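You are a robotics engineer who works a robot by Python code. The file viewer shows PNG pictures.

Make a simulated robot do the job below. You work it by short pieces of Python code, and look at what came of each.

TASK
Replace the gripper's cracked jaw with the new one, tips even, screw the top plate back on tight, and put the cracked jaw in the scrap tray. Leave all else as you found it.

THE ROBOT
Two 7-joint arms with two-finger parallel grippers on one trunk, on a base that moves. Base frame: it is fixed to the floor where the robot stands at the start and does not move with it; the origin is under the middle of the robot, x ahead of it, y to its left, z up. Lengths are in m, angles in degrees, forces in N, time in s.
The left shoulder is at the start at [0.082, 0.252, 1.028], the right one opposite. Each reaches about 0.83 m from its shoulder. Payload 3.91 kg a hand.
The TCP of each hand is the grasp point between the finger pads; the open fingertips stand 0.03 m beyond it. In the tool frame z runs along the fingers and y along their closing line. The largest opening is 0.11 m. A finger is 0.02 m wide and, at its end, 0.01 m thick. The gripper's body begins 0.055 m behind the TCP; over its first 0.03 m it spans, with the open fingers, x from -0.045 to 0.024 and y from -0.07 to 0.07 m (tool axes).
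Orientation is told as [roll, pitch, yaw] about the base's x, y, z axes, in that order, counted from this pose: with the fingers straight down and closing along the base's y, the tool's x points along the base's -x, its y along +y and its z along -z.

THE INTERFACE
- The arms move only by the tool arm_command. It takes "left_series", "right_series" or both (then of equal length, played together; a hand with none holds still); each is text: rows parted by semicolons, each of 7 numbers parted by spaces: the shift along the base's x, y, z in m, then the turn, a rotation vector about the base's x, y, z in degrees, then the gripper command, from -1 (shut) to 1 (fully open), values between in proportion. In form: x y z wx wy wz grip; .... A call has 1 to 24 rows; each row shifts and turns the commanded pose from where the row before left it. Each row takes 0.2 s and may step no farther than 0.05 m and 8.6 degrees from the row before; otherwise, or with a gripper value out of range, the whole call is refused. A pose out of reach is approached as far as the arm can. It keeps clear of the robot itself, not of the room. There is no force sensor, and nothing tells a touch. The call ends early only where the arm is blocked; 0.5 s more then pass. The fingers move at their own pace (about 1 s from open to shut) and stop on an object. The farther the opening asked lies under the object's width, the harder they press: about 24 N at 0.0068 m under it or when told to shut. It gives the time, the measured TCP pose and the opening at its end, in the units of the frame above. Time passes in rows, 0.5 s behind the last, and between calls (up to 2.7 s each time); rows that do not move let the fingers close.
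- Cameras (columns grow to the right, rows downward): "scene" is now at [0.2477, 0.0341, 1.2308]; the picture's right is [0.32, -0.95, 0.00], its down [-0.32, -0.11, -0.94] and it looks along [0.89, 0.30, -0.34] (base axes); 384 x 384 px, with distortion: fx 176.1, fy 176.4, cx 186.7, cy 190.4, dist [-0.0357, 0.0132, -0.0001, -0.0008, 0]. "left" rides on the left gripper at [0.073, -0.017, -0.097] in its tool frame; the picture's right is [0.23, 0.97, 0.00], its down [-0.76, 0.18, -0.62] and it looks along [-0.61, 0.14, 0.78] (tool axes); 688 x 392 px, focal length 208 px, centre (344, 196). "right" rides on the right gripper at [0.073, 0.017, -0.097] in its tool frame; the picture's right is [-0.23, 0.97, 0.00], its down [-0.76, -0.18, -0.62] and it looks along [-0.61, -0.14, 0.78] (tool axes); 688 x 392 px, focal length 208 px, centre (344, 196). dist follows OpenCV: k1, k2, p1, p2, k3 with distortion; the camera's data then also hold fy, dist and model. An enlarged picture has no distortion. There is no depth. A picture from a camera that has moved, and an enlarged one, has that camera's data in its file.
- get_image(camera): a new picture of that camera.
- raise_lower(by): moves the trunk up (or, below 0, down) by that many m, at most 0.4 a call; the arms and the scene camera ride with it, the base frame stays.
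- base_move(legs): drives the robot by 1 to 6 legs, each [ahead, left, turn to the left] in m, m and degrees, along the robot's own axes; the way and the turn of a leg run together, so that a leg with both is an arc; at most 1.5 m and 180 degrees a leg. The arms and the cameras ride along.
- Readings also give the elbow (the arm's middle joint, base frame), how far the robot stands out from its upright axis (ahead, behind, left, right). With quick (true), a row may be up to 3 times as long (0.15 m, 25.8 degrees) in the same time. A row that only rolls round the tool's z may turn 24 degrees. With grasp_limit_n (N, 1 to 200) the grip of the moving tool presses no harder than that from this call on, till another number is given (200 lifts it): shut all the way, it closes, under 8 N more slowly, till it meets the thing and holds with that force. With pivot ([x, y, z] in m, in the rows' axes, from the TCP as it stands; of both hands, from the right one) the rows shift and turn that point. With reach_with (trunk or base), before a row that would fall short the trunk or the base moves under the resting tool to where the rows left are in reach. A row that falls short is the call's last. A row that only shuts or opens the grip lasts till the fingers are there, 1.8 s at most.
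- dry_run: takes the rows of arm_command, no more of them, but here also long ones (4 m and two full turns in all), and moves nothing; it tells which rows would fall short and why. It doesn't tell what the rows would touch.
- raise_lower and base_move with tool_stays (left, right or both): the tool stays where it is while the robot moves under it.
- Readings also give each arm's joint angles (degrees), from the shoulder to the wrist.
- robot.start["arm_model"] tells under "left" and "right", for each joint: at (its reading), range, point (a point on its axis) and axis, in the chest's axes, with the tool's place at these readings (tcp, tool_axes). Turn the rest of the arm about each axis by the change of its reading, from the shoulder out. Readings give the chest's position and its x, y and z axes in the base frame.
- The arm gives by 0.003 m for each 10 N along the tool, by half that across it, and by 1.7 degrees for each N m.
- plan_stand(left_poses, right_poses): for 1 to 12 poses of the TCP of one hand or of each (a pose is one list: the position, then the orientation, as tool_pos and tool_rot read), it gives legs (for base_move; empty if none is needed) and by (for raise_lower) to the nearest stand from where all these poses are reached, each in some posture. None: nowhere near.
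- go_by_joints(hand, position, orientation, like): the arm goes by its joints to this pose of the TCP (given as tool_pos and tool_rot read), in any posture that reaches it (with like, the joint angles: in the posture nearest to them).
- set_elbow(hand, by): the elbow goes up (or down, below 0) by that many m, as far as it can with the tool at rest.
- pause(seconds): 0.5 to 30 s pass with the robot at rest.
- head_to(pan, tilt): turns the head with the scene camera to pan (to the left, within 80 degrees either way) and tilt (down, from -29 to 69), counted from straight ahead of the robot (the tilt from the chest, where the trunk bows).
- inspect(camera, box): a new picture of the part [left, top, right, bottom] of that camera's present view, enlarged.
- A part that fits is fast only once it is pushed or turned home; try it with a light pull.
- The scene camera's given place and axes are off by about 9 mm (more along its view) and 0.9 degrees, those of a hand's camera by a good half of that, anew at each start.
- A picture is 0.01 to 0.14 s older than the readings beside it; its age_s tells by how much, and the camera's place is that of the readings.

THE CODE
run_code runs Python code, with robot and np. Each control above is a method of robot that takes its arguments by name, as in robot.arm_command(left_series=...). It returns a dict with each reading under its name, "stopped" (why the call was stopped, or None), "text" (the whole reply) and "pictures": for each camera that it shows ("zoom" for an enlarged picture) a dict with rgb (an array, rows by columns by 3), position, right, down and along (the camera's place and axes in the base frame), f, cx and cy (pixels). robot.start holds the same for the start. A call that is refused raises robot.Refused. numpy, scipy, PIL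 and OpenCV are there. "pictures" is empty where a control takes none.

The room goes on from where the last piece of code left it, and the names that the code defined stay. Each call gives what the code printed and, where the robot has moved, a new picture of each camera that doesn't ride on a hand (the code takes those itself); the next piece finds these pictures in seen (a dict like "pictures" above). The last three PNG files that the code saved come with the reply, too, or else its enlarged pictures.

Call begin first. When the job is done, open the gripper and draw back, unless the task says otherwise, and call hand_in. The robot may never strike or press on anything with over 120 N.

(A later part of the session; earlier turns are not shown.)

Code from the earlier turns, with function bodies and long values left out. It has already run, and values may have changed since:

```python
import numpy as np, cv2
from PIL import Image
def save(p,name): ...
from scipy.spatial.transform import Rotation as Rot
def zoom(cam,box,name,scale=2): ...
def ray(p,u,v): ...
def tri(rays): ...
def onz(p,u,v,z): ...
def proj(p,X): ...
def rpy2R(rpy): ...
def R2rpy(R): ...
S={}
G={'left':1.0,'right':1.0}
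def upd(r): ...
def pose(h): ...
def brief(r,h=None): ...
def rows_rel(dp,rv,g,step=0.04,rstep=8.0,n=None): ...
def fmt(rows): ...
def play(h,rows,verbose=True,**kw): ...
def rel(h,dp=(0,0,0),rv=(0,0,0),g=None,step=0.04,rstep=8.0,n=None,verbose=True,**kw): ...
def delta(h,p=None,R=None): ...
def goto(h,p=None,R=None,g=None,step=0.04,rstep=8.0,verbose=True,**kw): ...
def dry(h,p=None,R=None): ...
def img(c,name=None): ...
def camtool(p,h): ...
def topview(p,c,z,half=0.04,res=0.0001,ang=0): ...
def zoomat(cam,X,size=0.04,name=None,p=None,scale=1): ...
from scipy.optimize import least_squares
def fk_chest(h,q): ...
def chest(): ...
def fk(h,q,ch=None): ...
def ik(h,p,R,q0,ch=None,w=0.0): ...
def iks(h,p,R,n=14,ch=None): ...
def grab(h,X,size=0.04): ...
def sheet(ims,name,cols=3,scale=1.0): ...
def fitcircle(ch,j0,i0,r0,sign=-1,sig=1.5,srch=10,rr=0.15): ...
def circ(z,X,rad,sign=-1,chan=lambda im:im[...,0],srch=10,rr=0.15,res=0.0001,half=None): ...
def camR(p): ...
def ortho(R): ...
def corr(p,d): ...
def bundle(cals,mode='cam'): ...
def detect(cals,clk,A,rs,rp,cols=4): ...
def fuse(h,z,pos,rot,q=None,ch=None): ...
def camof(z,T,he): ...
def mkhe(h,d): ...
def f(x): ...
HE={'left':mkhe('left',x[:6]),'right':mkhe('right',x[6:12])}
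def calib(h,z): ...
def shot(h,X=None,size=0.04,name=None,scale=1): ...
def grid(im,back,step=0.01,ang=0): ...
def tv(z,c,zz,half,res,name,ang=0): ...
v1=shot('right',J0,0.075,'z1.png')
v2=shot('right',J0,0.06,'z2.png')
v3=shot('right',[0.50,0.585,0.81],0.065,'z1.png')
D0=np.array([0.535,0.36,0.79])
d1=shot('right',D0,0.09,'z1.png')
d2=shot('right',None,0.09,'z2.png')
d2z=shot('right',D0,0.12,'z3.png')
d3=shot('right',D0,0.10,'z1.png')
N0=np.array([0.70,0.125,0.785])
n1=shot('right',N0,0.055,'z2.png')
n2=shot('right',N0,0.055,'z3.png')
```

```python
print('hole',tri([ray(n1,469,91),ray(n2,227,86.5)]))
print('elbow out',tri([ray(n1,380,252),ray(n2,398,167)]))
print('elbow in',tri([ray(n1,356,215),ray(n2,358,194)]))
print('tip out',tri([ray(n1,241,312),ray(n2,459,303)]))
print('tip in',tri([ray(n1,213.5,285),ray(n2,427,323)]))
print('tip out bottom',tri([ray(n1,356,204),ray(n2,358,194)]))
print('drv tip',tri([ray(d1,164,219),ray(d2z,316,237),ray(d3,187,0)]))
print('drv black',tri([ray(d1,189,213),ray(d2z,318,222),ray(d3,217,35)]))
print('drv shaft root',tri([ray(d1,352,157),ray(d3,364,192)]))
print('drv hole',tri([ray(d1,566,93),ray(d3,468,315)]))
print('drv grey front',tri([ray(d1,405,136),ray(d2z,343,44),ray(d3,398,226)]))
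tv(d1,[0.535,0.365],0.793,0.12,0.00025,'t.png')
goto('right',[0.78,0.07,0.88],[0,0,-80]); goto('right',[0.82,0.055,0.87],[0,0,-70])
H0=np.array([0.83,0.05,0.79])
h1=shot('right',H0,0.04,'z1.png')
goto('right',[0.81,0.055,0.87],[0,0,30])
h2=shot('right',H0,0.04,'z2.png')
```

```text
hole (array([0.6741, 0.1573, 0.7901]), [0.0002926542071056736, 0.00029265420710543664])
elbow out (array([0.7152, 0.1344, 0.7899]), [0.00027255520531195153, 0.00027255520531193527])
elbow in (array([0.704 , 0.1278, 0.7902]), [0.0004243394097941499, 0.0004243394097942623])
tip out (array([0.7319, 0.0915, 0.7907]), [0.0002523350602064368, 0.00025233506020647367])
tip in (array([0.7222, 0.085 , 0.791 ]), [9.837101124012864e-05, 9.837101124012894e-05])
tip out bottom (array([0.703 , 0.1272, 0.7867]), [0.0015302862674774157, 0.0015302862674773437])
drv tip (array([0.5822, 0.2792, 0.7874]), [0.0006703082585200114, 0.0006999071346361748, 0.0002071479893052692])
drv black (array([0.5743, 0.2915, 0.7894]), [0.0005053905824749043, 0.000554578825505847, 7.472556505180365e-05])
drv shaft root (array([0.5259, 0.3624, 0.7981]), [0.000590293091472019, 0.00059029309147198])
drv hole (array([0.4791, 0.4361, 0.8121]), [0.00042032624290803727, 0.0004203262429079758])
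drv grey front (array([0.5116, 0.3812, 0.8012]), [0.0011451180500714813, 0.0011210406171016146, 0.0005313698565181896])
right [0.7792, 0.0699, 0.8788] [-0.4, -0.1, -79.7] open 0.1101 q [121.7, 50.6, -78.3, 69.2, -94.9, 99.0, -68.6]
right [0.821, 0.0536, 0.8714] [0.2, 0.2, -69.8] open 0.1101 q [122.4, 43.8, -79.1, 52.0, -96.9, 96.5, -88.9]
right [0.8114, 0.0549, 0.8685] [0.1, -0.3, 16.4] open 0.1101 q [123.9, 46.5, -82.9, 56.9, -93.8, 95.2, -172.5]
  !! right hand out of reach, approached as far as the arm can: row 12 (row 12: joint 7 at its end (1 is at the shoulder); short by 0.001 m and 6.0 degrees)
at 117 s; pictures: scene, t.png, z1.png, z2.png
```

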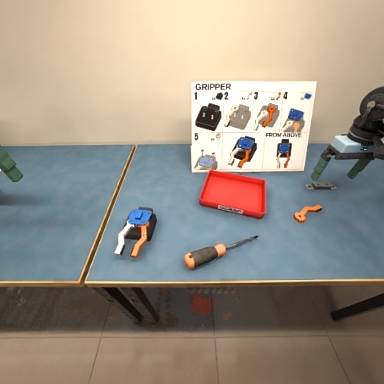

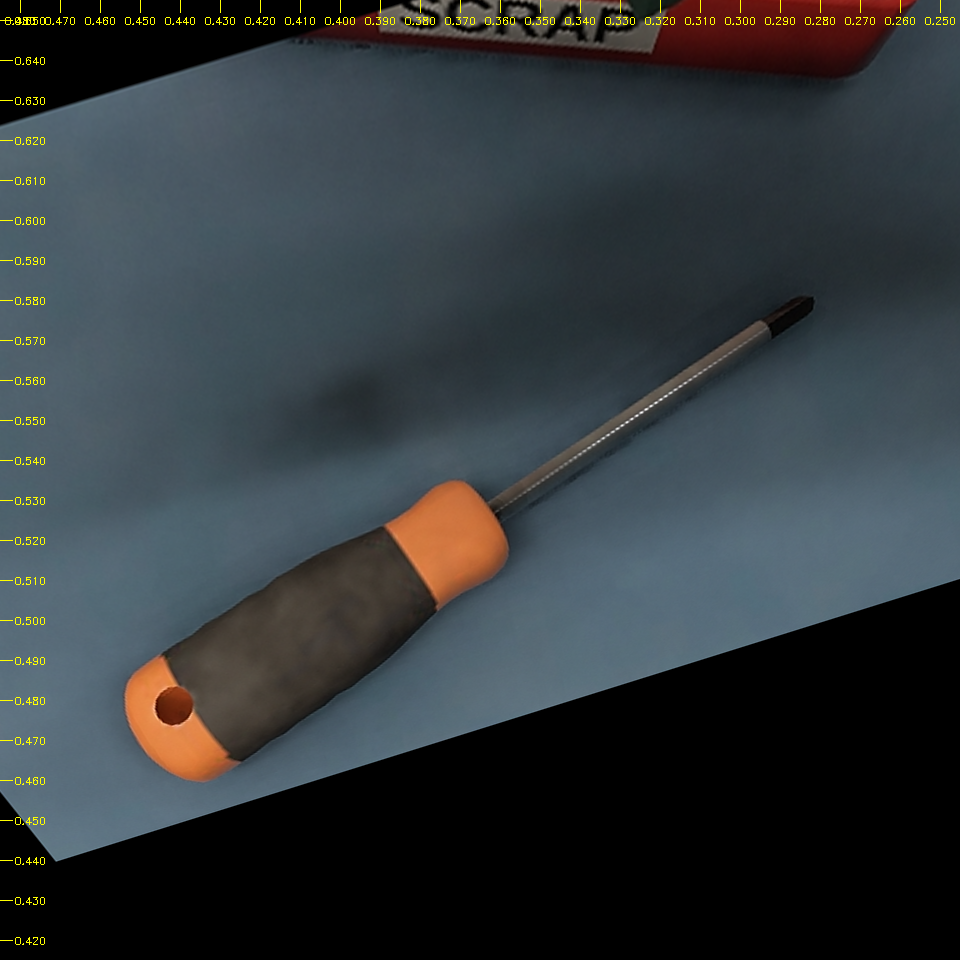

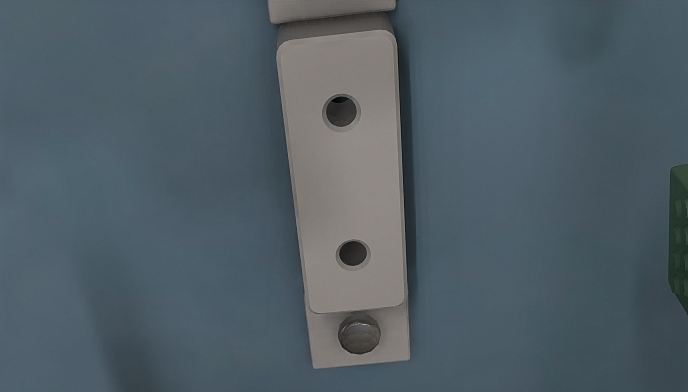

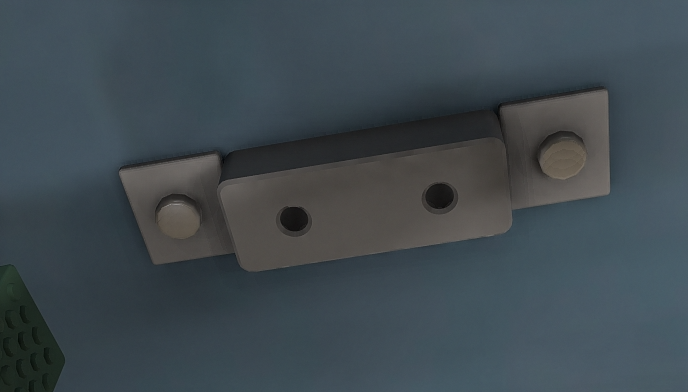

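```python
HL,e1=tri([ray(h1,341.5,112.5),ray(h2,440,198)]); HR,e2=tri([ray(h1,353,254.5),ray(h2,294,220)])
print(HL,e1,HR,e2,np.linalg.norm(HL-HR))
print('flange corners',tri([ray(h1,313,368),ray(h2,119,169)]),tri([ray(h1,410,359),ray(h2,155,265)]))
vs=[]
for z in (h1,h2):
    for X in (HL,HR):
        P,r,s_,v=circ(z,X,0.003,sign=1,srch=6,rr=0.15); print(P,r); vs.append(v)
sheet(vs,'s.png',4,2)
bk=tv(n1,[0.70,0.125],0.7903,0.055,0.0001,'t.png')
goto('right',[0.70,0.12,0.97],[0,0,-20])
```

```text
[0.8264 0.0689 0.7958] [1.569203703650209e-05, 1.5692037036606144e-05] [0.833  0.04   0.7955] [0.0001312070041755754, 0.00013120700417552144] 0.02965654086666815
flange corners (array([0.8296, 0.0031, 0.784 ]), [0.0003273949765908768, 0.0003273949765907938]) (array([0.8522, 0.0087, 0.7846]), [0.00020432813604689845, 0.00020432813604696708])
[0.8262 0.0691 0.7958] 0.002826798491958356
[0.833  0.0402 0.7955] 0.002832341022073498
[0.8259 0.0687 0.7958] 0.002807788700935907
[0.8326 0.0401 0.7955] 0.0028043816544687356
right [0.6989, 0.1196, 0.9699] [-0.1, -0.1, -20.1] open 0.1101 q [131.0, 54.9, -78.2, 90.4, -85.8, 107.7, -109.7]
at 119 s; pictures: scene, s.png, t.png
```

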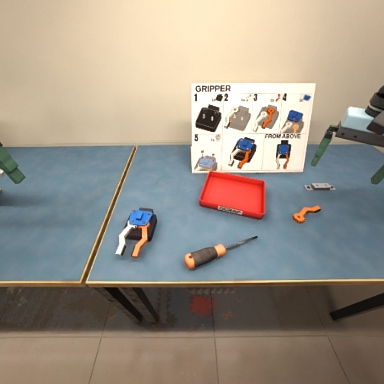

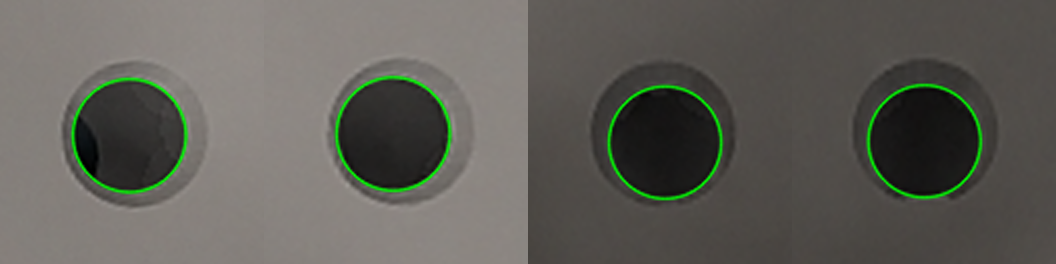

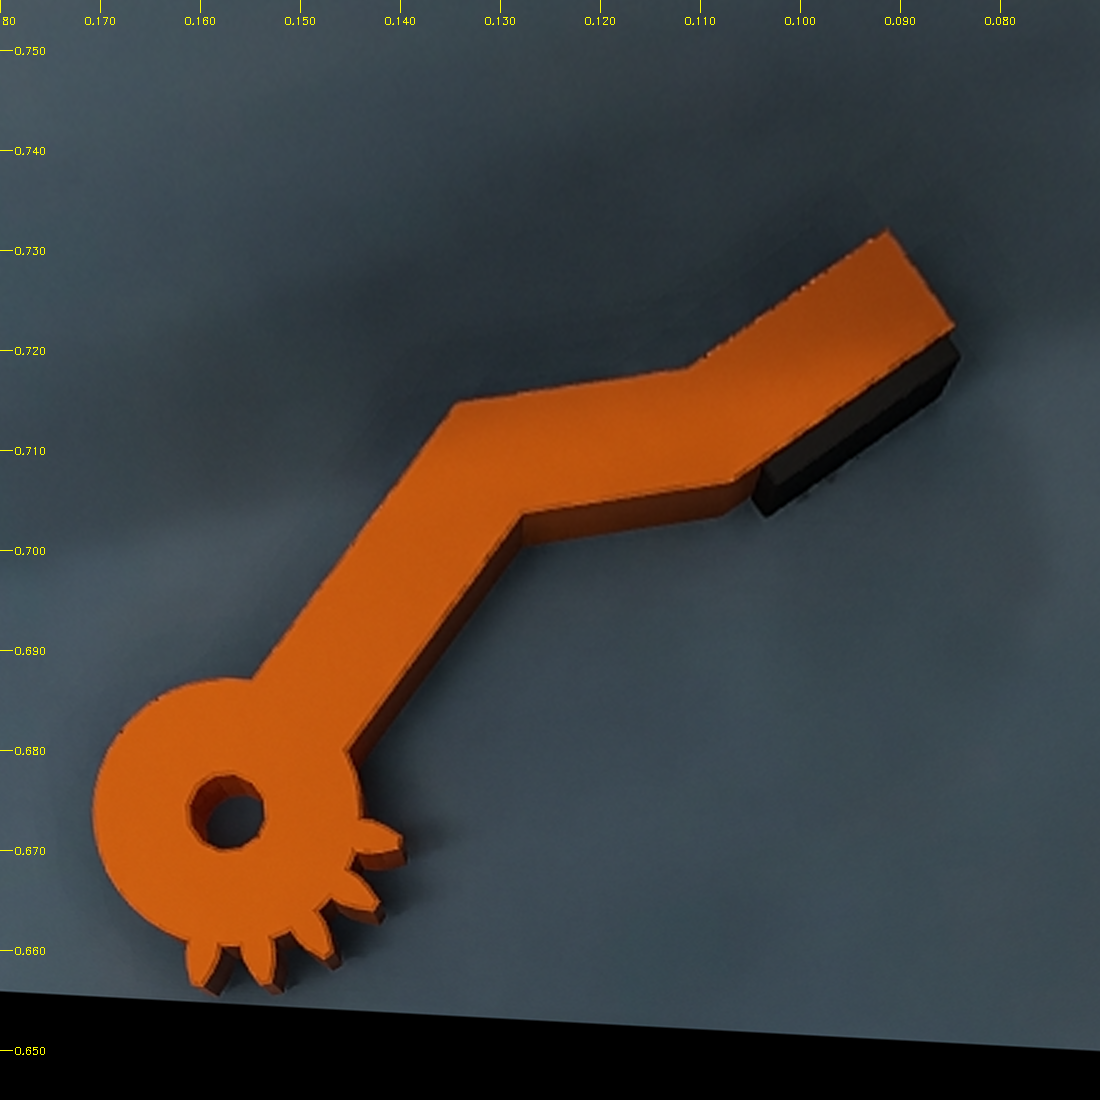

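```python
def linefit(obs,a0,b0):
    # obs: list of (pic,u,v) on the axis' image; line through a0,b0 refined
    a0=np.array(a0,float);b0=np.array(b0,float); d=(b0-a0)/np.linalg.norm(b0-a0); e1=np.cross(d,[0.3,0.5,0.8]);e1/=np.linalg.norm(e1);e2=np.cross(d,e1)
    def ab(x): return a0+x[0]*e1+x[1]*e2,b0+x[2]*e1+x[3]*e2
    def f(x):
        a,b=ab(x); dd=(b-a)/np.linalg.norm(b-a); out=[]
        for p,u,v in obs:
            o,r=ray(p,u,v); n=np.cross(r,dd); out.append((o-a)@n/np.linalg.norm(n)*1000)
        return out
    s=least_squares(f,np.zeros(4),x_scale=0.001); return (*ab(s.x),s.fun)
a,b,res=linefit([(d1,189,213),(d1,345,159),(d1,405,136),(d1,553,83),(d2z,318,222),(d2z,336,100),(d2z,343,44),(d3,217,35),(d3,358,186),(d3,398,226),(d3,467,302)],[0.5822,0.2792,0.7874],[0.4791,0.4361,0.80])
print(a,b,res); dd=(a-b)/np.linalg.norm(a-b); print(dd,np.degrees(np.arctan2(dd[1],dd[0])),np.degrees(np.arcsin(dd[2])))
DRV_TIP0=a; DRV_DIR0=dd
def axisview(p,tip,dd,L=0.22,W=0.025,res=0.0002,s0=-0.01):
    mid=tip-dd*L/2; vdir=mid-p['position']; e=np.cross(dd,vdir); e/=np.linalg.norm(e)
    ss=np.arange(s0,L,res); ww=np.arange(-W,W,res); Sg,Wg=np.meshgrid(ss,ww)
    X=tip-Sg[...,None]*dd+Wg[...,None]*e; d=X-p['position']; zz=d@p['along']
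    u=p['cx']+p['f']*(d@p['right'])/zz; v=p['cy']+p['f']*(d@p['down'])/zz
    im=cv2.remap(p['rgb'],u.astype(np.float32),v.astype(np.float32),cv2.INTER_CUBIC)
    for s_ in np.arange(0,L,0.01):
        j=int(round((s_-s0)/res)); cv2.line(im,(j,0),(j,8),(255,255,0),1); cv2.putText(im,'%d'%round(s_*1000),(j-8,20),0,0.35,(255,255,0),1)
        cv2.line(im,(j-3,len(ww)//2),(j+3,len(ww)//2),(0,255,0),1)
    return im
sheet([axisview(p,a,dd) for p in (d1,d3,d2z)],'s.png',1)
U=np.array([np.cos(np.radians(13.8)),np.sin(np.radians(13.8)),0]); V=np.array([-U[1],U[0],0]); Z=np.array([0,0,1.])
def toolR(zax,xax):
    zax=np.array(zax,float);zax/=np.linalg.norm(zax); xax=np.array(xax,float); xax=xax-zax*(xax@zax); xax/=np.linalg.norm(xax)
    return np.array([xax,np.cross(zax,xax),zax]).T
print('right pick'); print(ik('right',np.array([0.515,0.378,0.815]),[0,0,-56],S['right_joint angles']))
Rh=toolR(V,Z)
print('right handover'); iks('right',np.array([0.52,0.50,0.98]),Rh,8)
print('left handover'); iks('left',np.array([0.52,0.515,1.01]),[0,0,14],8)
```

```text
[0.5834 0.2806 0.7798] [0.4771 0.4353 0.7929] [-0.1839  0.4753 -0.0999 -0.1325 -0.0414  0.2825 -0.3041  0.0448  0.2968 -0.6207  0.2832]
[ 0.5648 -0.8223 -0.0694] -55.517562715013824 -3.978202987876229
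right pick
(array([126.7307,  25.4245, -98.1353, 114.6023, -90.5737,  82.6497, -21.3477]), np.float64(6.779825159920467e-12))
right handover
[ -54.  144.   78.  113.   36.   17. -130.] margin 3.0 elbow [0.5396 0.0134 1.0382]
[ 97.  34. -67. 113. -58.  23. -49.] margin 31.0 elbow [0.5164 0.019  0.9095]
[ 77.  21. -42. 113.  97. -45. 145.] margin 27.0 elbow [0.4721 0.0702 0.8175]
[ 90.  31. -58. 113. -68.  29. -41.] margin 31.0 elbow [0.5048 0.0305 0.8781]
left handover
[ 146.   24.  -88.  100.  -68.   97. -102.] margin 18.0 elbow [0.3626 0.776  1.1515]
at 119 s; pictures: s.png
```

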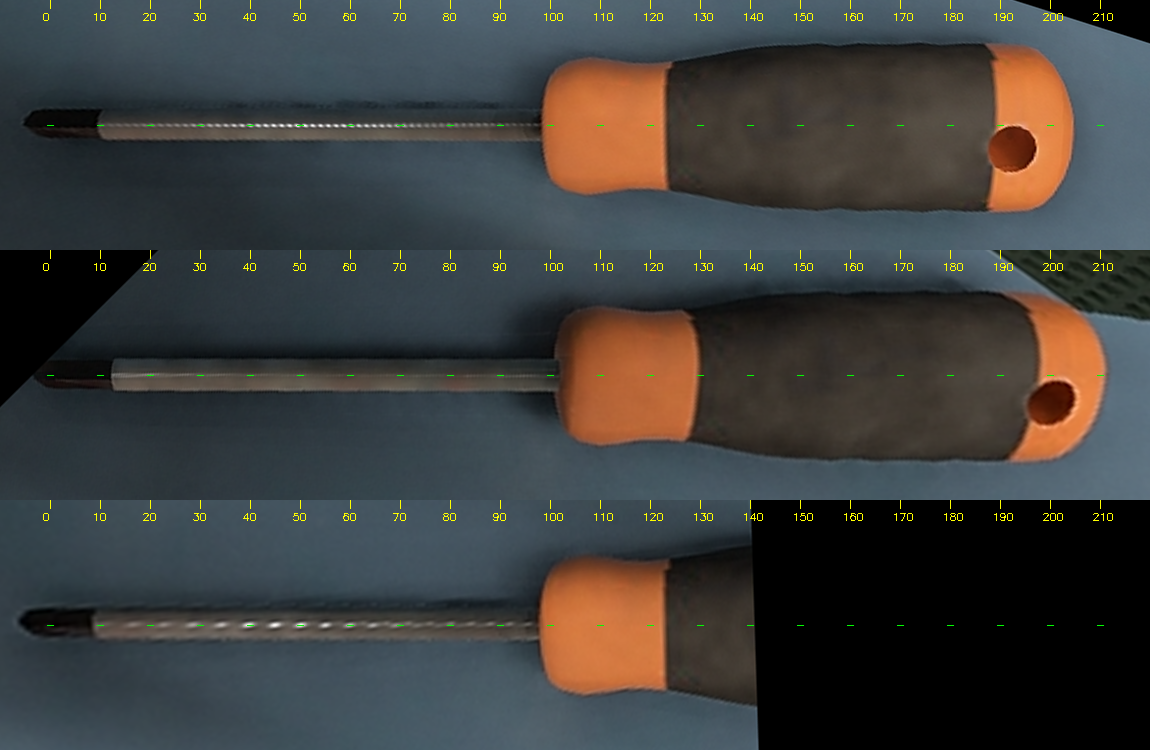

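```python
def gw(w): return float(np.clip(2*w/0.11-1,-1,1))
DRV_TIP0=np.array([0.5822,0.2797,0.7865]); dd=DRV_DIR0
Rpick=toolR(-Z+dd*(dd@Z),-dd)
Cg=DRV_TIP0-0.113*dd; Ppick=Cg-Rpick[:,2]*0.0215
print(Cg,Ppick,R2rpy(Rpick))
goto('right',Ppick+[0,0,0.10],Rpick,g=gw(0.06))
goto('right',Ppick+[0,0,0.04],Rpick)
p=shot('right',Cg-0.02*dd,0.06,'z1.png')
Image.fromarray(axisview(p,DRV_TIP0,dd)).save('s.png')
```

```text
[0.5184 0.3726 0.7943] [0.5192 0.3714 0.8158] [ -0.       3.9782 -55.5176]
right [0.5191, 0.3726, 0.915] [-0.1, 4.2, -55.7] open 0.0603 q [130.7, 28.8, -85.7, 113.9, -79.4, 90.7, -25.1]
right [0.5187, 0.3696, 0.8572] [-0.1, 4.0, -55.4] open 0.0603 q [126.3, 29.3, -88.9, 115.7, -85.8, 87.5, -24.6]
at 121 s; pictures: scene, z1.png, s.png
```

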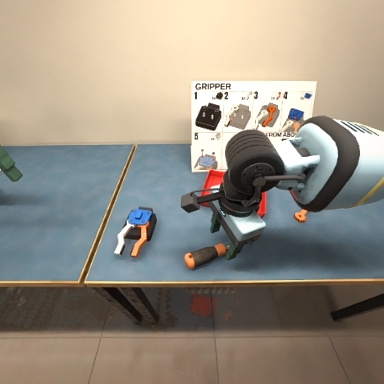

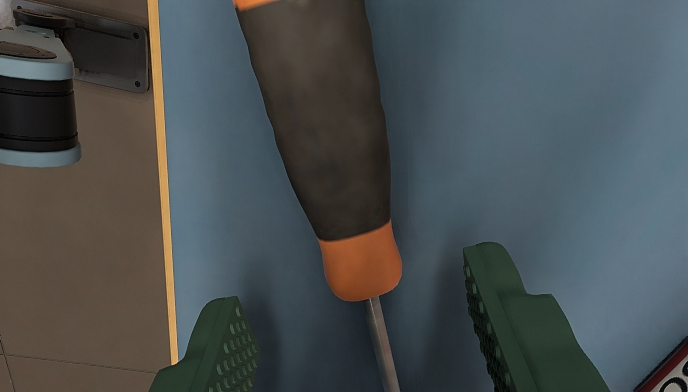

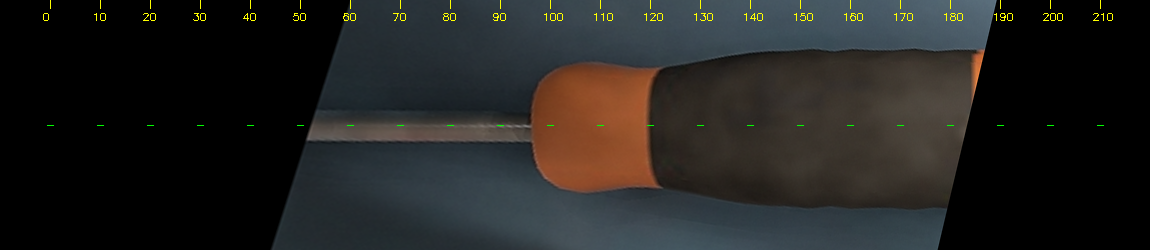

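```python
CMD={h:pose(h) for h in('left','right')}
def resync(h=None):
    for hh in ([h] if h else ['left','right']): CMD[hh]=pose(hh)
def play(h,rows,verbose=True,free=False,**kw):
    bad=False
    for i in range(0,len(rows),24):
        ch=rows[i:i+24]
        r=upd(robot.arm_command(**{h+'_series':fmt(ch)},**kw))
        p,R=CMD[h]
        for row in ch: p=p+np.array(row[:3]); R=Rot.from_rotvec(row[3:6],degrees=True).as_matrix()@R
        CMD[h]=(p,R)
        if r.get('stopped') or 'out of reach' in r['text']: bad=True; resync(h); break
    G[h]=rows[-1][6]
    pm,Rm=pose(h); p,R=CMD[h]; e=(pm-p); er=Rot.from_matrix(Rm@R.T).as_rotvec()
    if free and not bad: CMD[h]=(p+0.3*e,Rot.from_rotvec(0.3*er).as_matrix()@R)
    if verbose or bad:
        brief(r,h); print('     meas-cmd mm',np.round(e*1000,1),'deg',np.round(np.degrees(er),1))
    r['bad']=bad; r['e']=e; r['er']=np.degrees(er)
    return r
def delta(h,p=None,R=None):
    p0,Rc=CMD[h]
    dp=np.zeros(3) if p is None else np.array(p,float)-p0
    if R is None: rv=np.zeros(3)
    else:
        R=np.array(R,float)
        if R.shape==(3,): R=rpy2R(R)
        rv=Rot.from_matrix(R@Rc.T).as_rotvec(degrees=True)
    return dp,rv
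def grip(h,g,n=3,**kw): return play(h,[[0,0,0,0,0,0,g]]*n,**kw)
goto('right',Ppick+[0,0,0.02],Rpick,free=True)
goto('right',Ppick+[0,0,0.008],Rpick,free=True)
goto('right',Ppick,Rpick,step=0.005)
grip('right',-1)
shot('right',None,name='a.png')
rel('right',[0,0,0.02],step=0.01); rel('right',[0,0,0.10])
shot('right',None,name='b.png');
```

```text
right [0.5205, 0.3711, 0.8346] [-0.1, 4.0, -55.4] open 0.0603 q [124.1, 29.0, -90.4, 115.4, -88.6, 86.0, -24.6]
     meas-cmd mm [ 1.3 -0.3 -1.2] deg [-0.   0.1  0.1]
right [0.5203, 0.3725, 0.8234] [0.3, 3.8, -55.4] open 0.0603 q [123.1, 29.1, -91.3, 115.8, -90.5, 85.2, -24.3]
     meas-cmd mm [ 1.1  1.1 -0.4] deg [ 0.  -0.3  0.1]
right [0.5205, 0.3712, 0.8149] [0.3, 3.8, -55.4] open 0.0603 q [123.0, 29.1, -92.6, 115.7, -91.2, 84.0, -24.3]
     meas-cmd mm [ 1.3 -0.2 -0.9] deg [ 0.  -0.3  0.1]
right [0.5207, 0.3713, 0.8149] [0.0, 3.9, -55.5] open 0.0264 q [122.9, 29.0, -92.4, 115.3, -90.7, 84.1, -24.6]
     meas-cmd mm [ 1.5 -0.1 -0.9] deg [-0.1 -0.   0. ]
right [0.5197, 0.3724, 0.8349] [0.0, 3.9, -55.5] open 0.0264 q [124.6, 29.1, -90.7, 115.5, -88.4, 85.7, -24.6]
     meas-cmd mm [ 0.5  1.  -0.9] deg [-0.1 -0.   0. ]
right [0.5184, 0.3708, 0.9364] [0.0, 3.9, -55.5] open 0.0264 q [132.6, 28.3, -82.8, 112.9, -76.9, 93.7, -24.9]
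     meas-cmd mm [-0.8 -0.6  0.6] deg [-0.1 -0.   0. ]
at 126 s; pictures: scene, a.png, b.png
```

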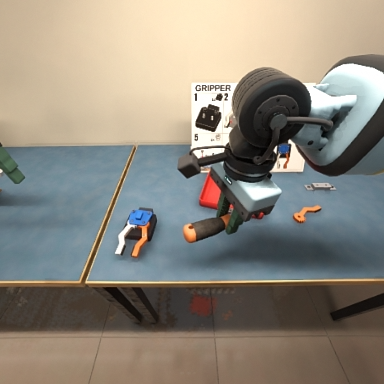

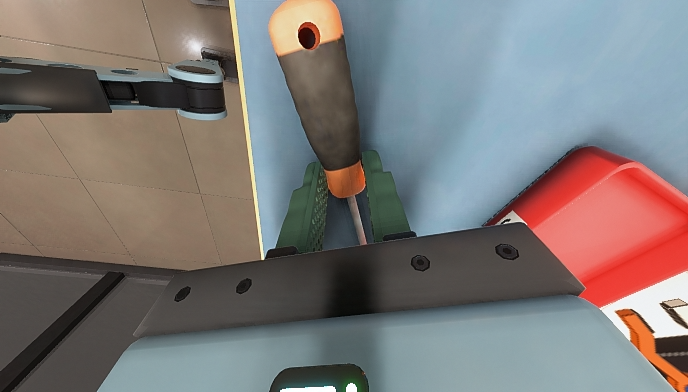

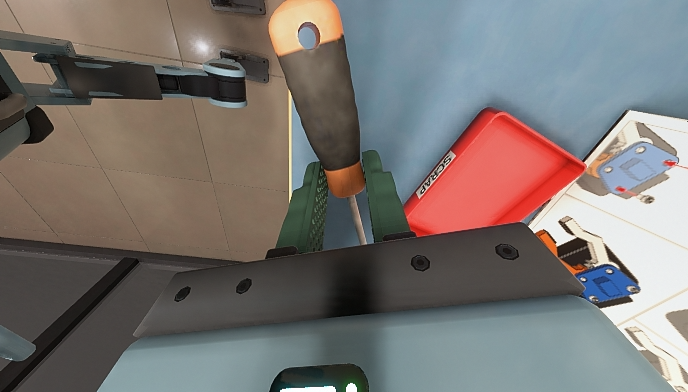

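```python
Rh=toolR(V,Z); Ph=np.array([0.56,0.44,0.965])
rel('right',[0.02,0,0.03])
print(dry('right',Ph,Rh))
r=goto('right',Ph,Rh,rstep=6); print(S['right_elbow'])
print(dry('left',[0.52,0.60,1.0],[0,0,-76]))
```

```text
right [0.5375, 0.3725, 0.9671] [0.0, 3.9, -55.5] open 0.0 q [134.9, 27.7, -80.9, 107.4, -74.4, 96.9, -28.9]
     meas-cmd mm [-1.7  1.1  1.3] deg [-0.1 -0.   0. ]
every row is in reach
right [0.5598, 0.4413, 0.9642] [-117.7, 89.8, 165.9] open 0.0 q [86.0, 38.1, -52.5, 110.7, -53.1, 36.8, -55.8]
     meas-cmd mm [-0.2  1.3 -0.8] deg [ 0.   0.2 -0.2]
[0.4863, -0.0132, 0.872]
every row is in reach
at 131 s; pictures: scene
```

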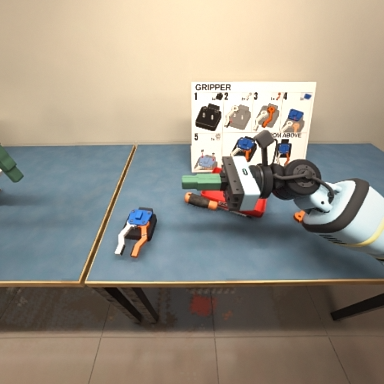

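```python
r=goto('right',[0.60,0.25,1.0],[0,0,14],g=gw(0.11),rstep=6)
goto('right',[0.66,0.36,0.96],[0,0,14])
p=shot('right',None,name='a.png')
zoom('scene',[175,160,275,260],'z1.png')
```

```text
right [0.5995, 0.2517, 1.0] [0.1, -0.1, 14.3] open 0.1101 q [140.3, 44.0, -82.0, 106.1, -73.2, 104.6, -115.7]
     meas-cmd mm [-0.5  1.7 -0. ] deg [ 0.1 -0.1  0.3]
right [0.6594, 0.3618, 0.9606] [0.2, -0.1, 14.2] open 0.1101 q [134.5, 24.2, -85.4, 83.4, -81.3, 99.7, -120.3]
     meas-cmd mm [-0.6  1.8  0.6] deg [ 0.2 -0.   0.2]
at 138 s; pictures: scene, a.png, z1.png
```

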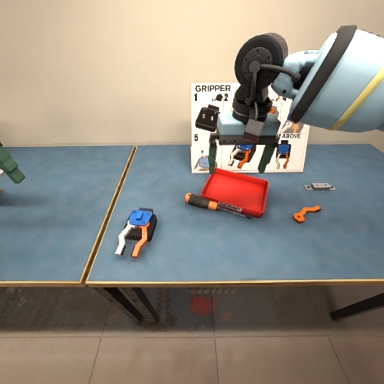

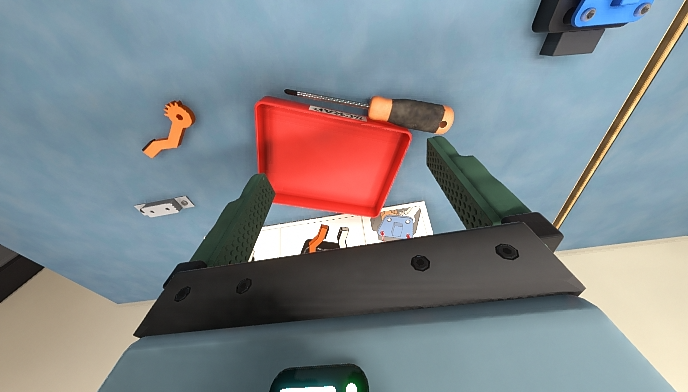

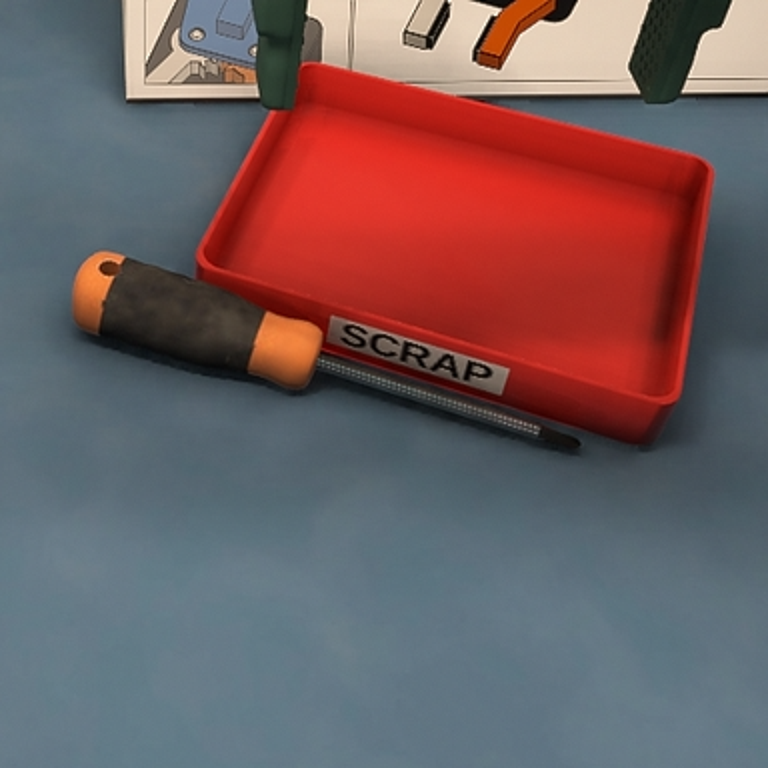

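```python
def toolcam(h,z):
    q=dict(z); q['position']=HE[h][0]; q['right'],q['down'],q['along']=HE[h][1].T; return q
def onplane(p,u,v,n,c):
    o,d=ray(p,u,v); n=np.array(n,float); return o+d*(c-o@n)/(d@n)
def planeview(p,o,eu,ev,hu,hv,res):
    # image right = eu, image down = ev
    nu,nv=int(2*hu/res),int(2*hv/res); jj,ii=np.meshgrid(np.arange(nu),np.arange(nv))
    o,eu,ev=[np.array(a,float) for a in(o,eu,ev)]
    X=o+((jj-nu/2)*res)[...,None]*eu+((ii-nv/2)*res)[...,None]*ev
    d=X-p['position']; zz=d@p['along']
    u=p['cx']+p['f']*(d@p['right'])/zz; v=p['cy']+p['f']*(d@p['down'])/zz
    im=cv2.remap(p['rgb'],u.astype(np.float32),v.astype(np.float32),cv2.INTER_CUBIC)
    return im
def ticks(im,res,step=0.01,ou=0,ov=0):
    im=im.copy(); nv,nu=im.shape[:2]
    for k in range(-30,31):
        j=int(round(nu/2+(k*step-ou)/res)); i=int(round(nv/2+(k*step-ov)/res))
        if 0<=j<nu: cv2.line(im,(j,0),(j,8),(255,255,0),1); cv2.putText(im,'%g'%round(k*step*1000,1),(j-8,20),0,0.35,(255,255,0),1)
        if 0<=i<nv: cv2.line(im,(0,i),(8,i),(255,255,0),1); cv2.putText(im,'%g'%round(k*step*1000,1),(10,i+4),0,0.35,(255,255,0),1)
    return im
zr=robot.inspect(camera='right',box=[380,120,580,240])['pictures']['zoom']; zl=robot.inspect(camera='right',box=[130,160,330,280])['pictures']['zoom']
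ims=[]
for z,y in((zr,0.055),(zl,-0.055)):
    im=planeview(toolcam('right',z),[0,y,0],[1,0,0],[0,0,1],0.03,0.05,0.00015)
    ims.append(ticks(np.clip(im*1.8,0,255).astype(np.uint8),0.00015))
sheet(ims,'s.png',2)
```

```text
at 138 s; pictures: s.png
```

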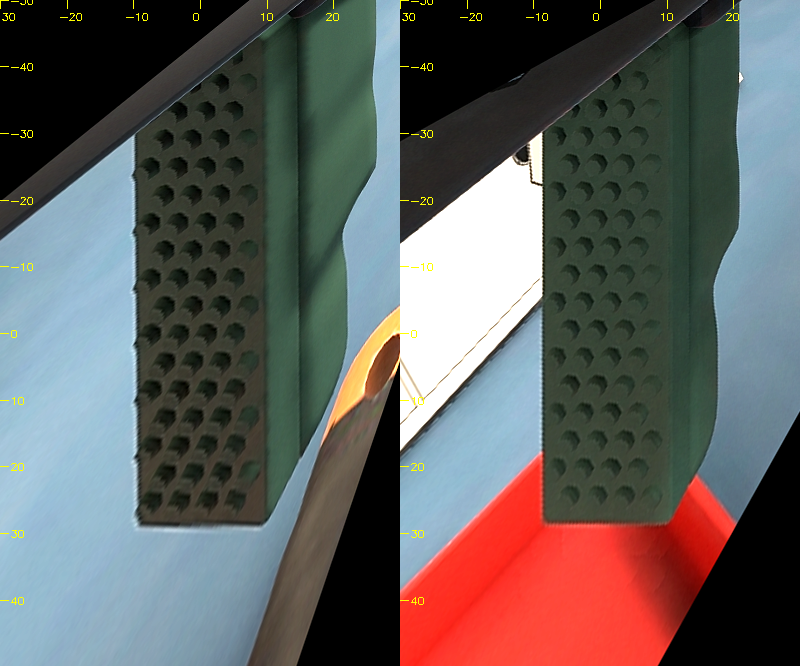

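```python
goto('right',[0.66,0.39,0.90],[0,0,14],free=True)
e1=shot('right',[0.63,0.375,0.795],0.085,'z1.png')
e1f=shot('right',None)
tv(e1f,[0.66,0.375],0.798,0.14,0.0003,'t.png')
tv(d2,[0.66,0.375],0.798,0.14,0.0003,'t0.png');
```

```text
right [0.6591, 0.3919, 0.8996] [0.1, 0.0, 14.2] open 0.1101 q [129.1, 20.2, -87.8, 81.9, -85.7, 94.5, -118.7]
     meas-cmd mm [-0.9  1.9 -0.4] deg [0.1 0.  0.2]
at 139 s; pictures: scene, z1.png, t.png, t0.png
```

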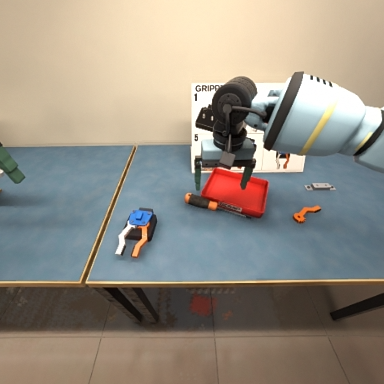

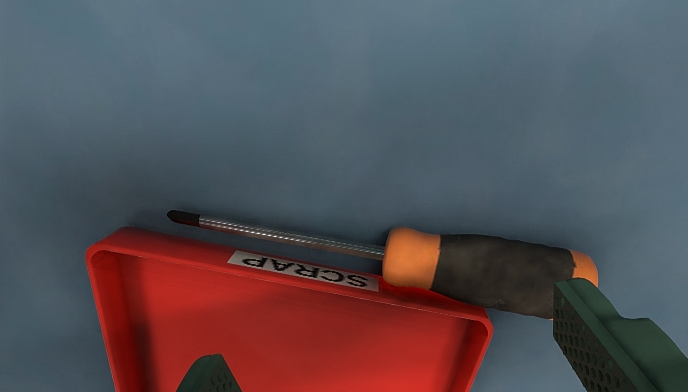

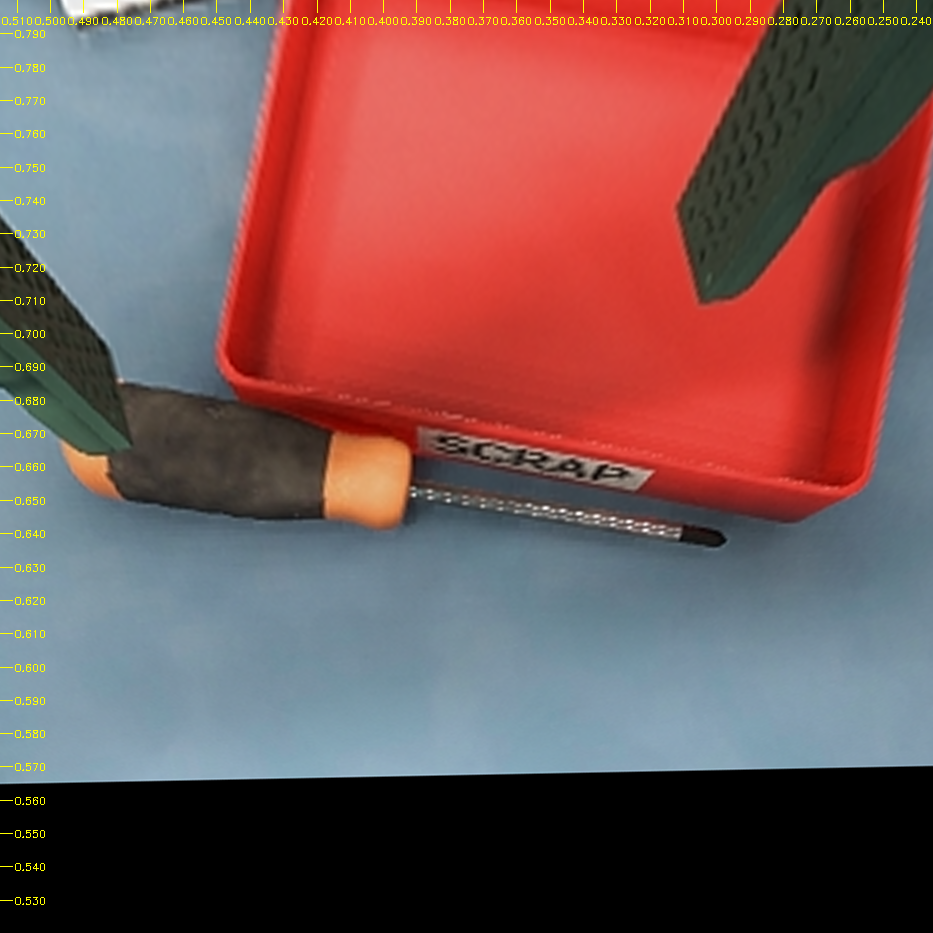

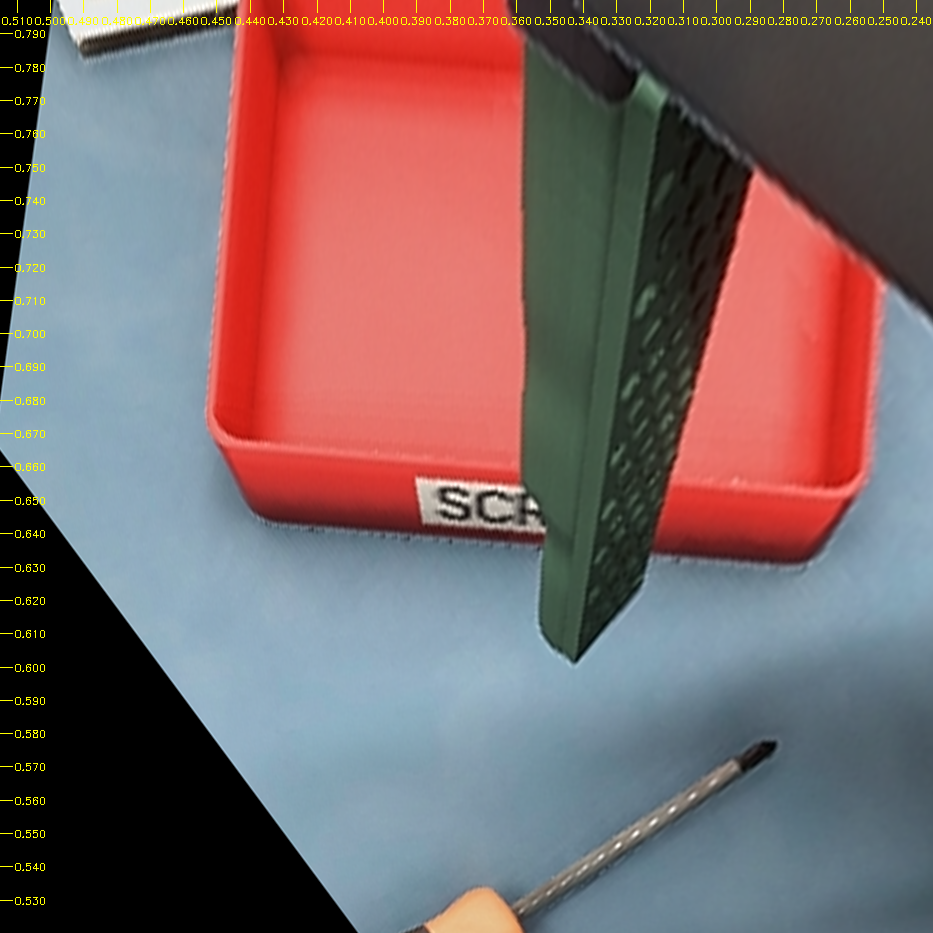

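```python
tipn=onz(e1,167,214,0.7865); mid=onz(e1,572,281,0.7995); print(tipn,mid)
dn=tipn-mid; dn/=np.linalg.norm(dn); print(dn,np.degrees(np.arctan2(dn[1],dn[0])))
Image.fromarray(axisview(e1,tipn,dn)).save('s.png')
Rp=toolR(-Z+dn*(dn@Z),-dn); Cg=tipn-0.178*dn; Pp=Cg-Rp[:,2]*0.015; print(Cg,Pp)
goto('right',Pp+[0,0,0.09],Rp,g=gw(0.06),free=True)
goto('right',Pp+[0,0,0.045],Rp,free=True)
p=shot('right',None,name='a.png')
```

```text
[0.6411 0.2923 0.7865] [0.6649 0.4833 0.7995]
[-0.1236 -0.99   -0.0674] -97.11501430806264
[0.6631 0.4685 0.7985] [0.6629 0.4675 0.8135]
right [0.6648, 0.4684, 0.9051] [0.3, 3.8, -96.8] open 0.06 q [131.2, 8.7, -90.0, 69.1, -83.5, 89.6, -8.9]
     meas-cmd mm [1.9 0.9 1.6] deg [-0.1 -0.3  0.3]
right [0.6631, 0.4696, 0.8592] [0.3, 3.8, -96.9] open 0.06 q [127.2, 9.3, -91.9, 70.6, -86.3, 85.9, -8.1]
     meas-cmd mm [0.2 2.1 0.7] deg [-0.1 -0.3  0.2]
at 143 s; pictures: scene, s.png, a.png
```

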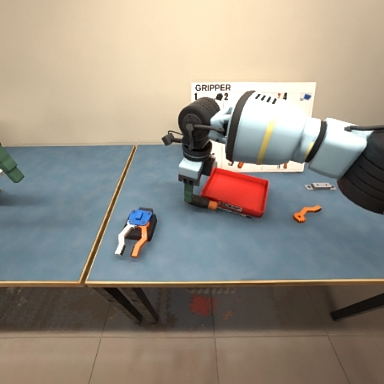

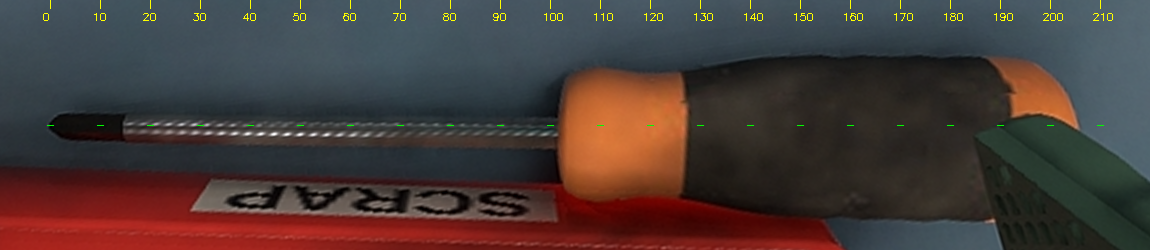

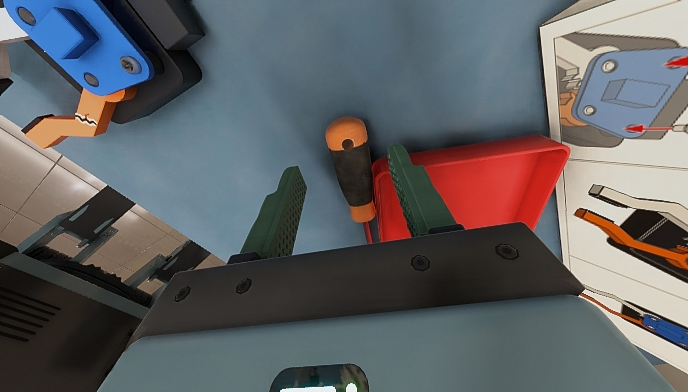

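```python
mid2=mid+np.array([0.003,-0.0004,0]); dn=tipn-mid2; dn/=np.linalg.norm(dn)
Rp=toolR(-Z+dn*(dn@Z),-dn); Cg=tipn-0.177*dn; Pp=Cg-Rp[:,2]*0.0145
goto('right',Pp+[0,0,0.02],Rp,g=gw(0.05),step=0.015,free=True)
goto('right',Pp,Rp,step=0.007)
grip('right',-1)
shot('right',None,name='a.png')
rel('right',[0,0,0.003]); rel('right',[-0.04,0,0],step=0.008)
upd(robot.pause(seconds=3)); print(S['right_opening'])
shot('right',None,name='b.png');
```

```text
right [0.6657, 0.4655, 0.8332] [0.3, 3.7, -97.8] open 0.0501 q [125.1, 9.5, -93.1, 70.5, -87.9, 83.8, -7.7]
     meas-cmd mm [ 0.2 -0.7  0.3] deg [-0.2 -0.3  0.2]
right [0.6647, 0.4674, 0.8137] [-0.1, 4.0, -98.2] open 0.0501 q [123.2, 9.3, -93.7, 69.9, -88.8, 82.1, -7.7]
     meas-cmd mm [-0.8  1.2  0.8] deg [ 0.1  0.1 -0.2]
right [0.6647, 0.4673, 0.8136] [-0.1, 4.0, -98.2] open 0.0313 q [123.2, 9.3, -93.7, 69.9, -88.8, 82.1, -7.7]
     meas-cmd mm [-0.8  1.1  0.7] deg [ 0.1  0.1 -0.2]
right [0.6648, 0.4674, 0.8159] [-0.1, 4.1, -98.2] open 0.0313 q [123.4, 9.6, -93.6, 70.2, -88.7, 82.3, -7.7]
     meas-cmd mm [-0.7  1.2  0. ] deg [ 0.2  0.1 -0.2]
right [0.6235, 0.466, 0.817] [-0.1, 4.1, -98.2] open 0.0313 q [123.7, 11.7, -93.8, 80.7, -89.7, 82.0, 0.7]
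     meas-cmd mm [-2.  -0.2  1.1] deg [ 0.2  0.1 -0.2]
0.0313
at 151 s; pictures: scene, a.png, b.png
```

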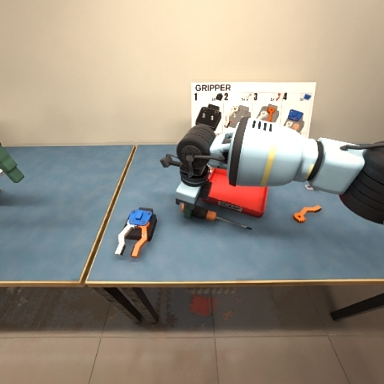

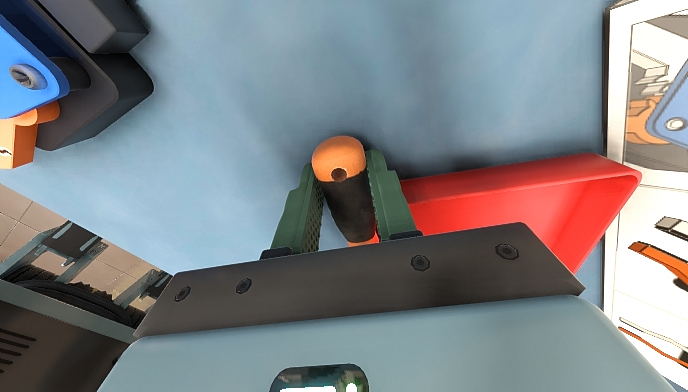

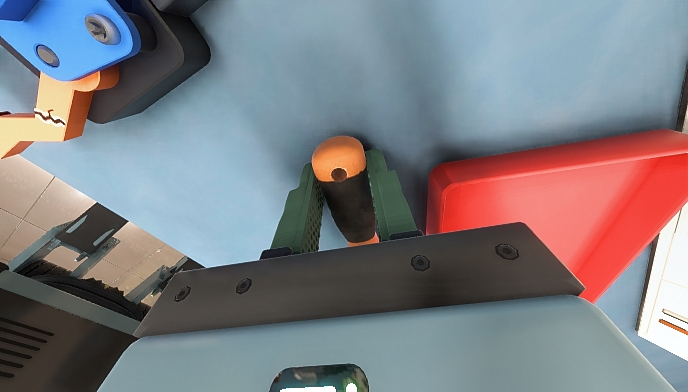

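```python
Rz=lambda a: Rot.from_euler('z',a,degrees=True).as_matrix()
p0,Rc=CMD['right']; R1=Rz(14)@Rc
goto('right',[0.575,0.445,p0[2]],R1,step=0.008,rstep=2)
rel('right',[0,0,-0.0035])
grip('right',gw(0.036)); grip('right',gw(0.05))
p0,Rc=CMD['right']; dn=-Rc[:,0]
rel('right',dn*0.038+[0,0,0.002],step=0.01)
p=shot('right',None,name='a.png')
T=p['T']; print(T[0])
Cax=T[0]+T[1][:,2]*0.015
z=shot('right',Cax-dn*0.02,0.045,'b.png')
Image.fromarray(axisview(z,Cax+dn*0.139,dn)).save('s.png')
```

```text
right [0.5765, 0.446, 0.8165] [-0.3, 3.8, -84.1] open 0.0313 q [123.5, 16.4, -94.3, 94.2, -90.1, 81.9, -4.4]
     meas-cmd mm [1.5 1.  0.6] deg [-0.1  0.3 -0.1]
right [0.5752, 0.446, 0.8129] [-0.1, 3.7, -84.3] open 0.0313 q [123.3, 16.4, -94.5, 94.3, -90.5, 81.6, -4.1]
     meas-cmd mm [0.2 1.  0.5] deg [-0.2  0.1 -0.3]
right [0.5751, 0.4463, 0.8137] [-0.1, 3.6, -84.3] open 0.0359 q [123.3, 16.3, -94.6, 94.4, -90.6, 81.6, -4.1]
     meas-cmd mm [0.1 1.3 1.3] deg [-0.3  0.1 -0.3]
right [0.5751, 0.4462, 0.8137] [-0.1, 3.6, -84.3] open 0.0501 q [123.3, 16.3, -94.6, 94.4, -90.6, 81.6, -4.1]
     meas-cmd mm [0.1 1.2 1.3] deg [-0.3  0.1 -0.3]
right [0.5785, 0.4088, 0.8123] [0.0, 3.7, -84.3] open 0.0501 q [124.2, 23.0, -94.0, 100.4, -90.5, 82.2, -4.7]
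     meas-cmd mm [-0.5  1.5  0.5] deg [-0.2 -0.  -0.3]
[0.5788 0.4084 0.8128]
at 156 s; pictures: scene, a.png, b.png, s.png
```

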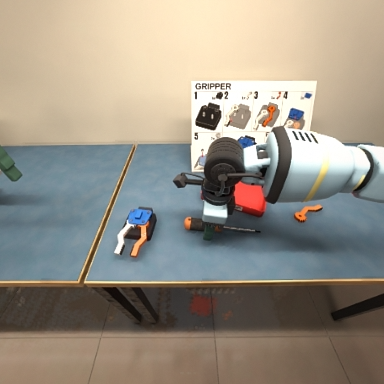

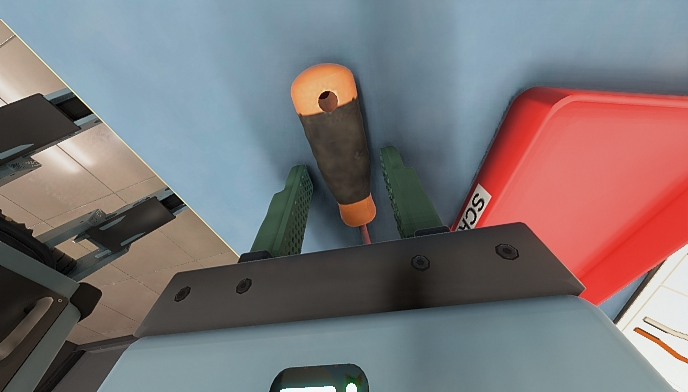

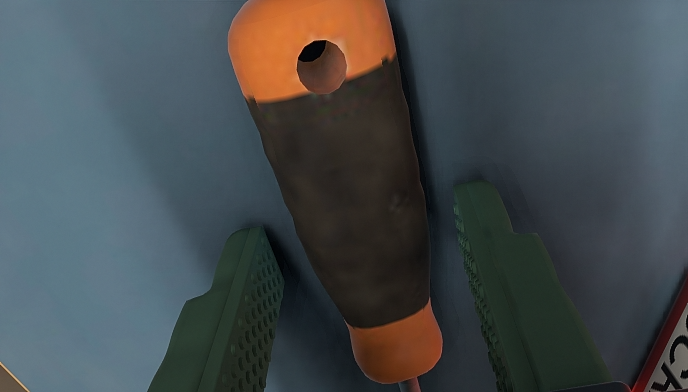

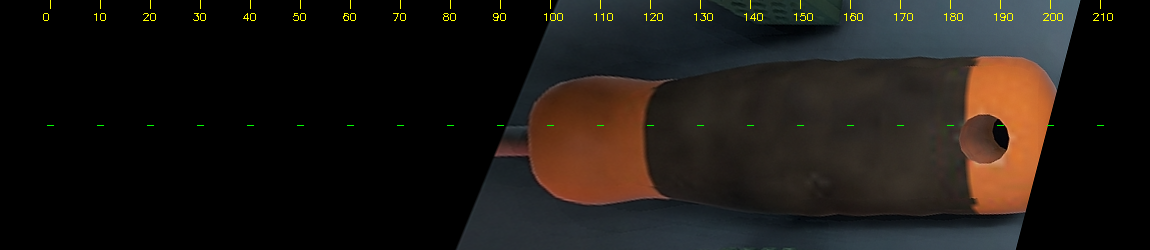

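```python
p0,Rc=CMD['right']
rel('right',-dn*0.016+Rc[:,1]*0.002+[0,0,0.0005],step=0.008)
grip('right',-1)
rel('right',[0,0,0.012],step=0.004)
za=shot('right',None,name='a.png')
for k in range(2):
    rel('right',[0.0,0.025,0.005],verbose=False); rel('right',[0.0,-0.025,-0.005],verbose=False); print(S['right_opening'])
upd(robot.pause(seconds=8)); print(S['right_opening'])
zb=shot('right',None,name='b.png')
zoom('scene',[175,180,275,260],'z1.png');
```

```text
right [0.5786, 0.4238, 0.8145] [-0.1, 3.6, -84.3] open 0.0501 q [124.2, 20.1, -93.7, 97.7, -90.2, 82.6, -4.6]
     meas-cmd mm [-0.7  0.4  1.1] deg [-0.3  0.1 -0.3]
right [0.5787, 0.4239, 0.8144] [-0.1, 3.7, -84.3] open 0.0329 q [124.2, 20.1, -93.7, 97.7, -90.3, 82.6, -4.5]
     meas-cmd mm [-0.6  0.5  1. ] deg [-0.2  0.1 -0.3]
right [0.5783, 0.4242, 0.826] [-0.1, 3.7, -84.3] open 0.0329 q [125.1, 20.2, -92.9, 97.9, -89.2, 83.6, -4.5]
     meas-cmd mm [-1.   0.8  0.6] deg [-0.2  0.1 -0.3]
0.0329
0.0329
0.0329
at 170 s; pictures: scene, a.png, b.png, z1.png
```

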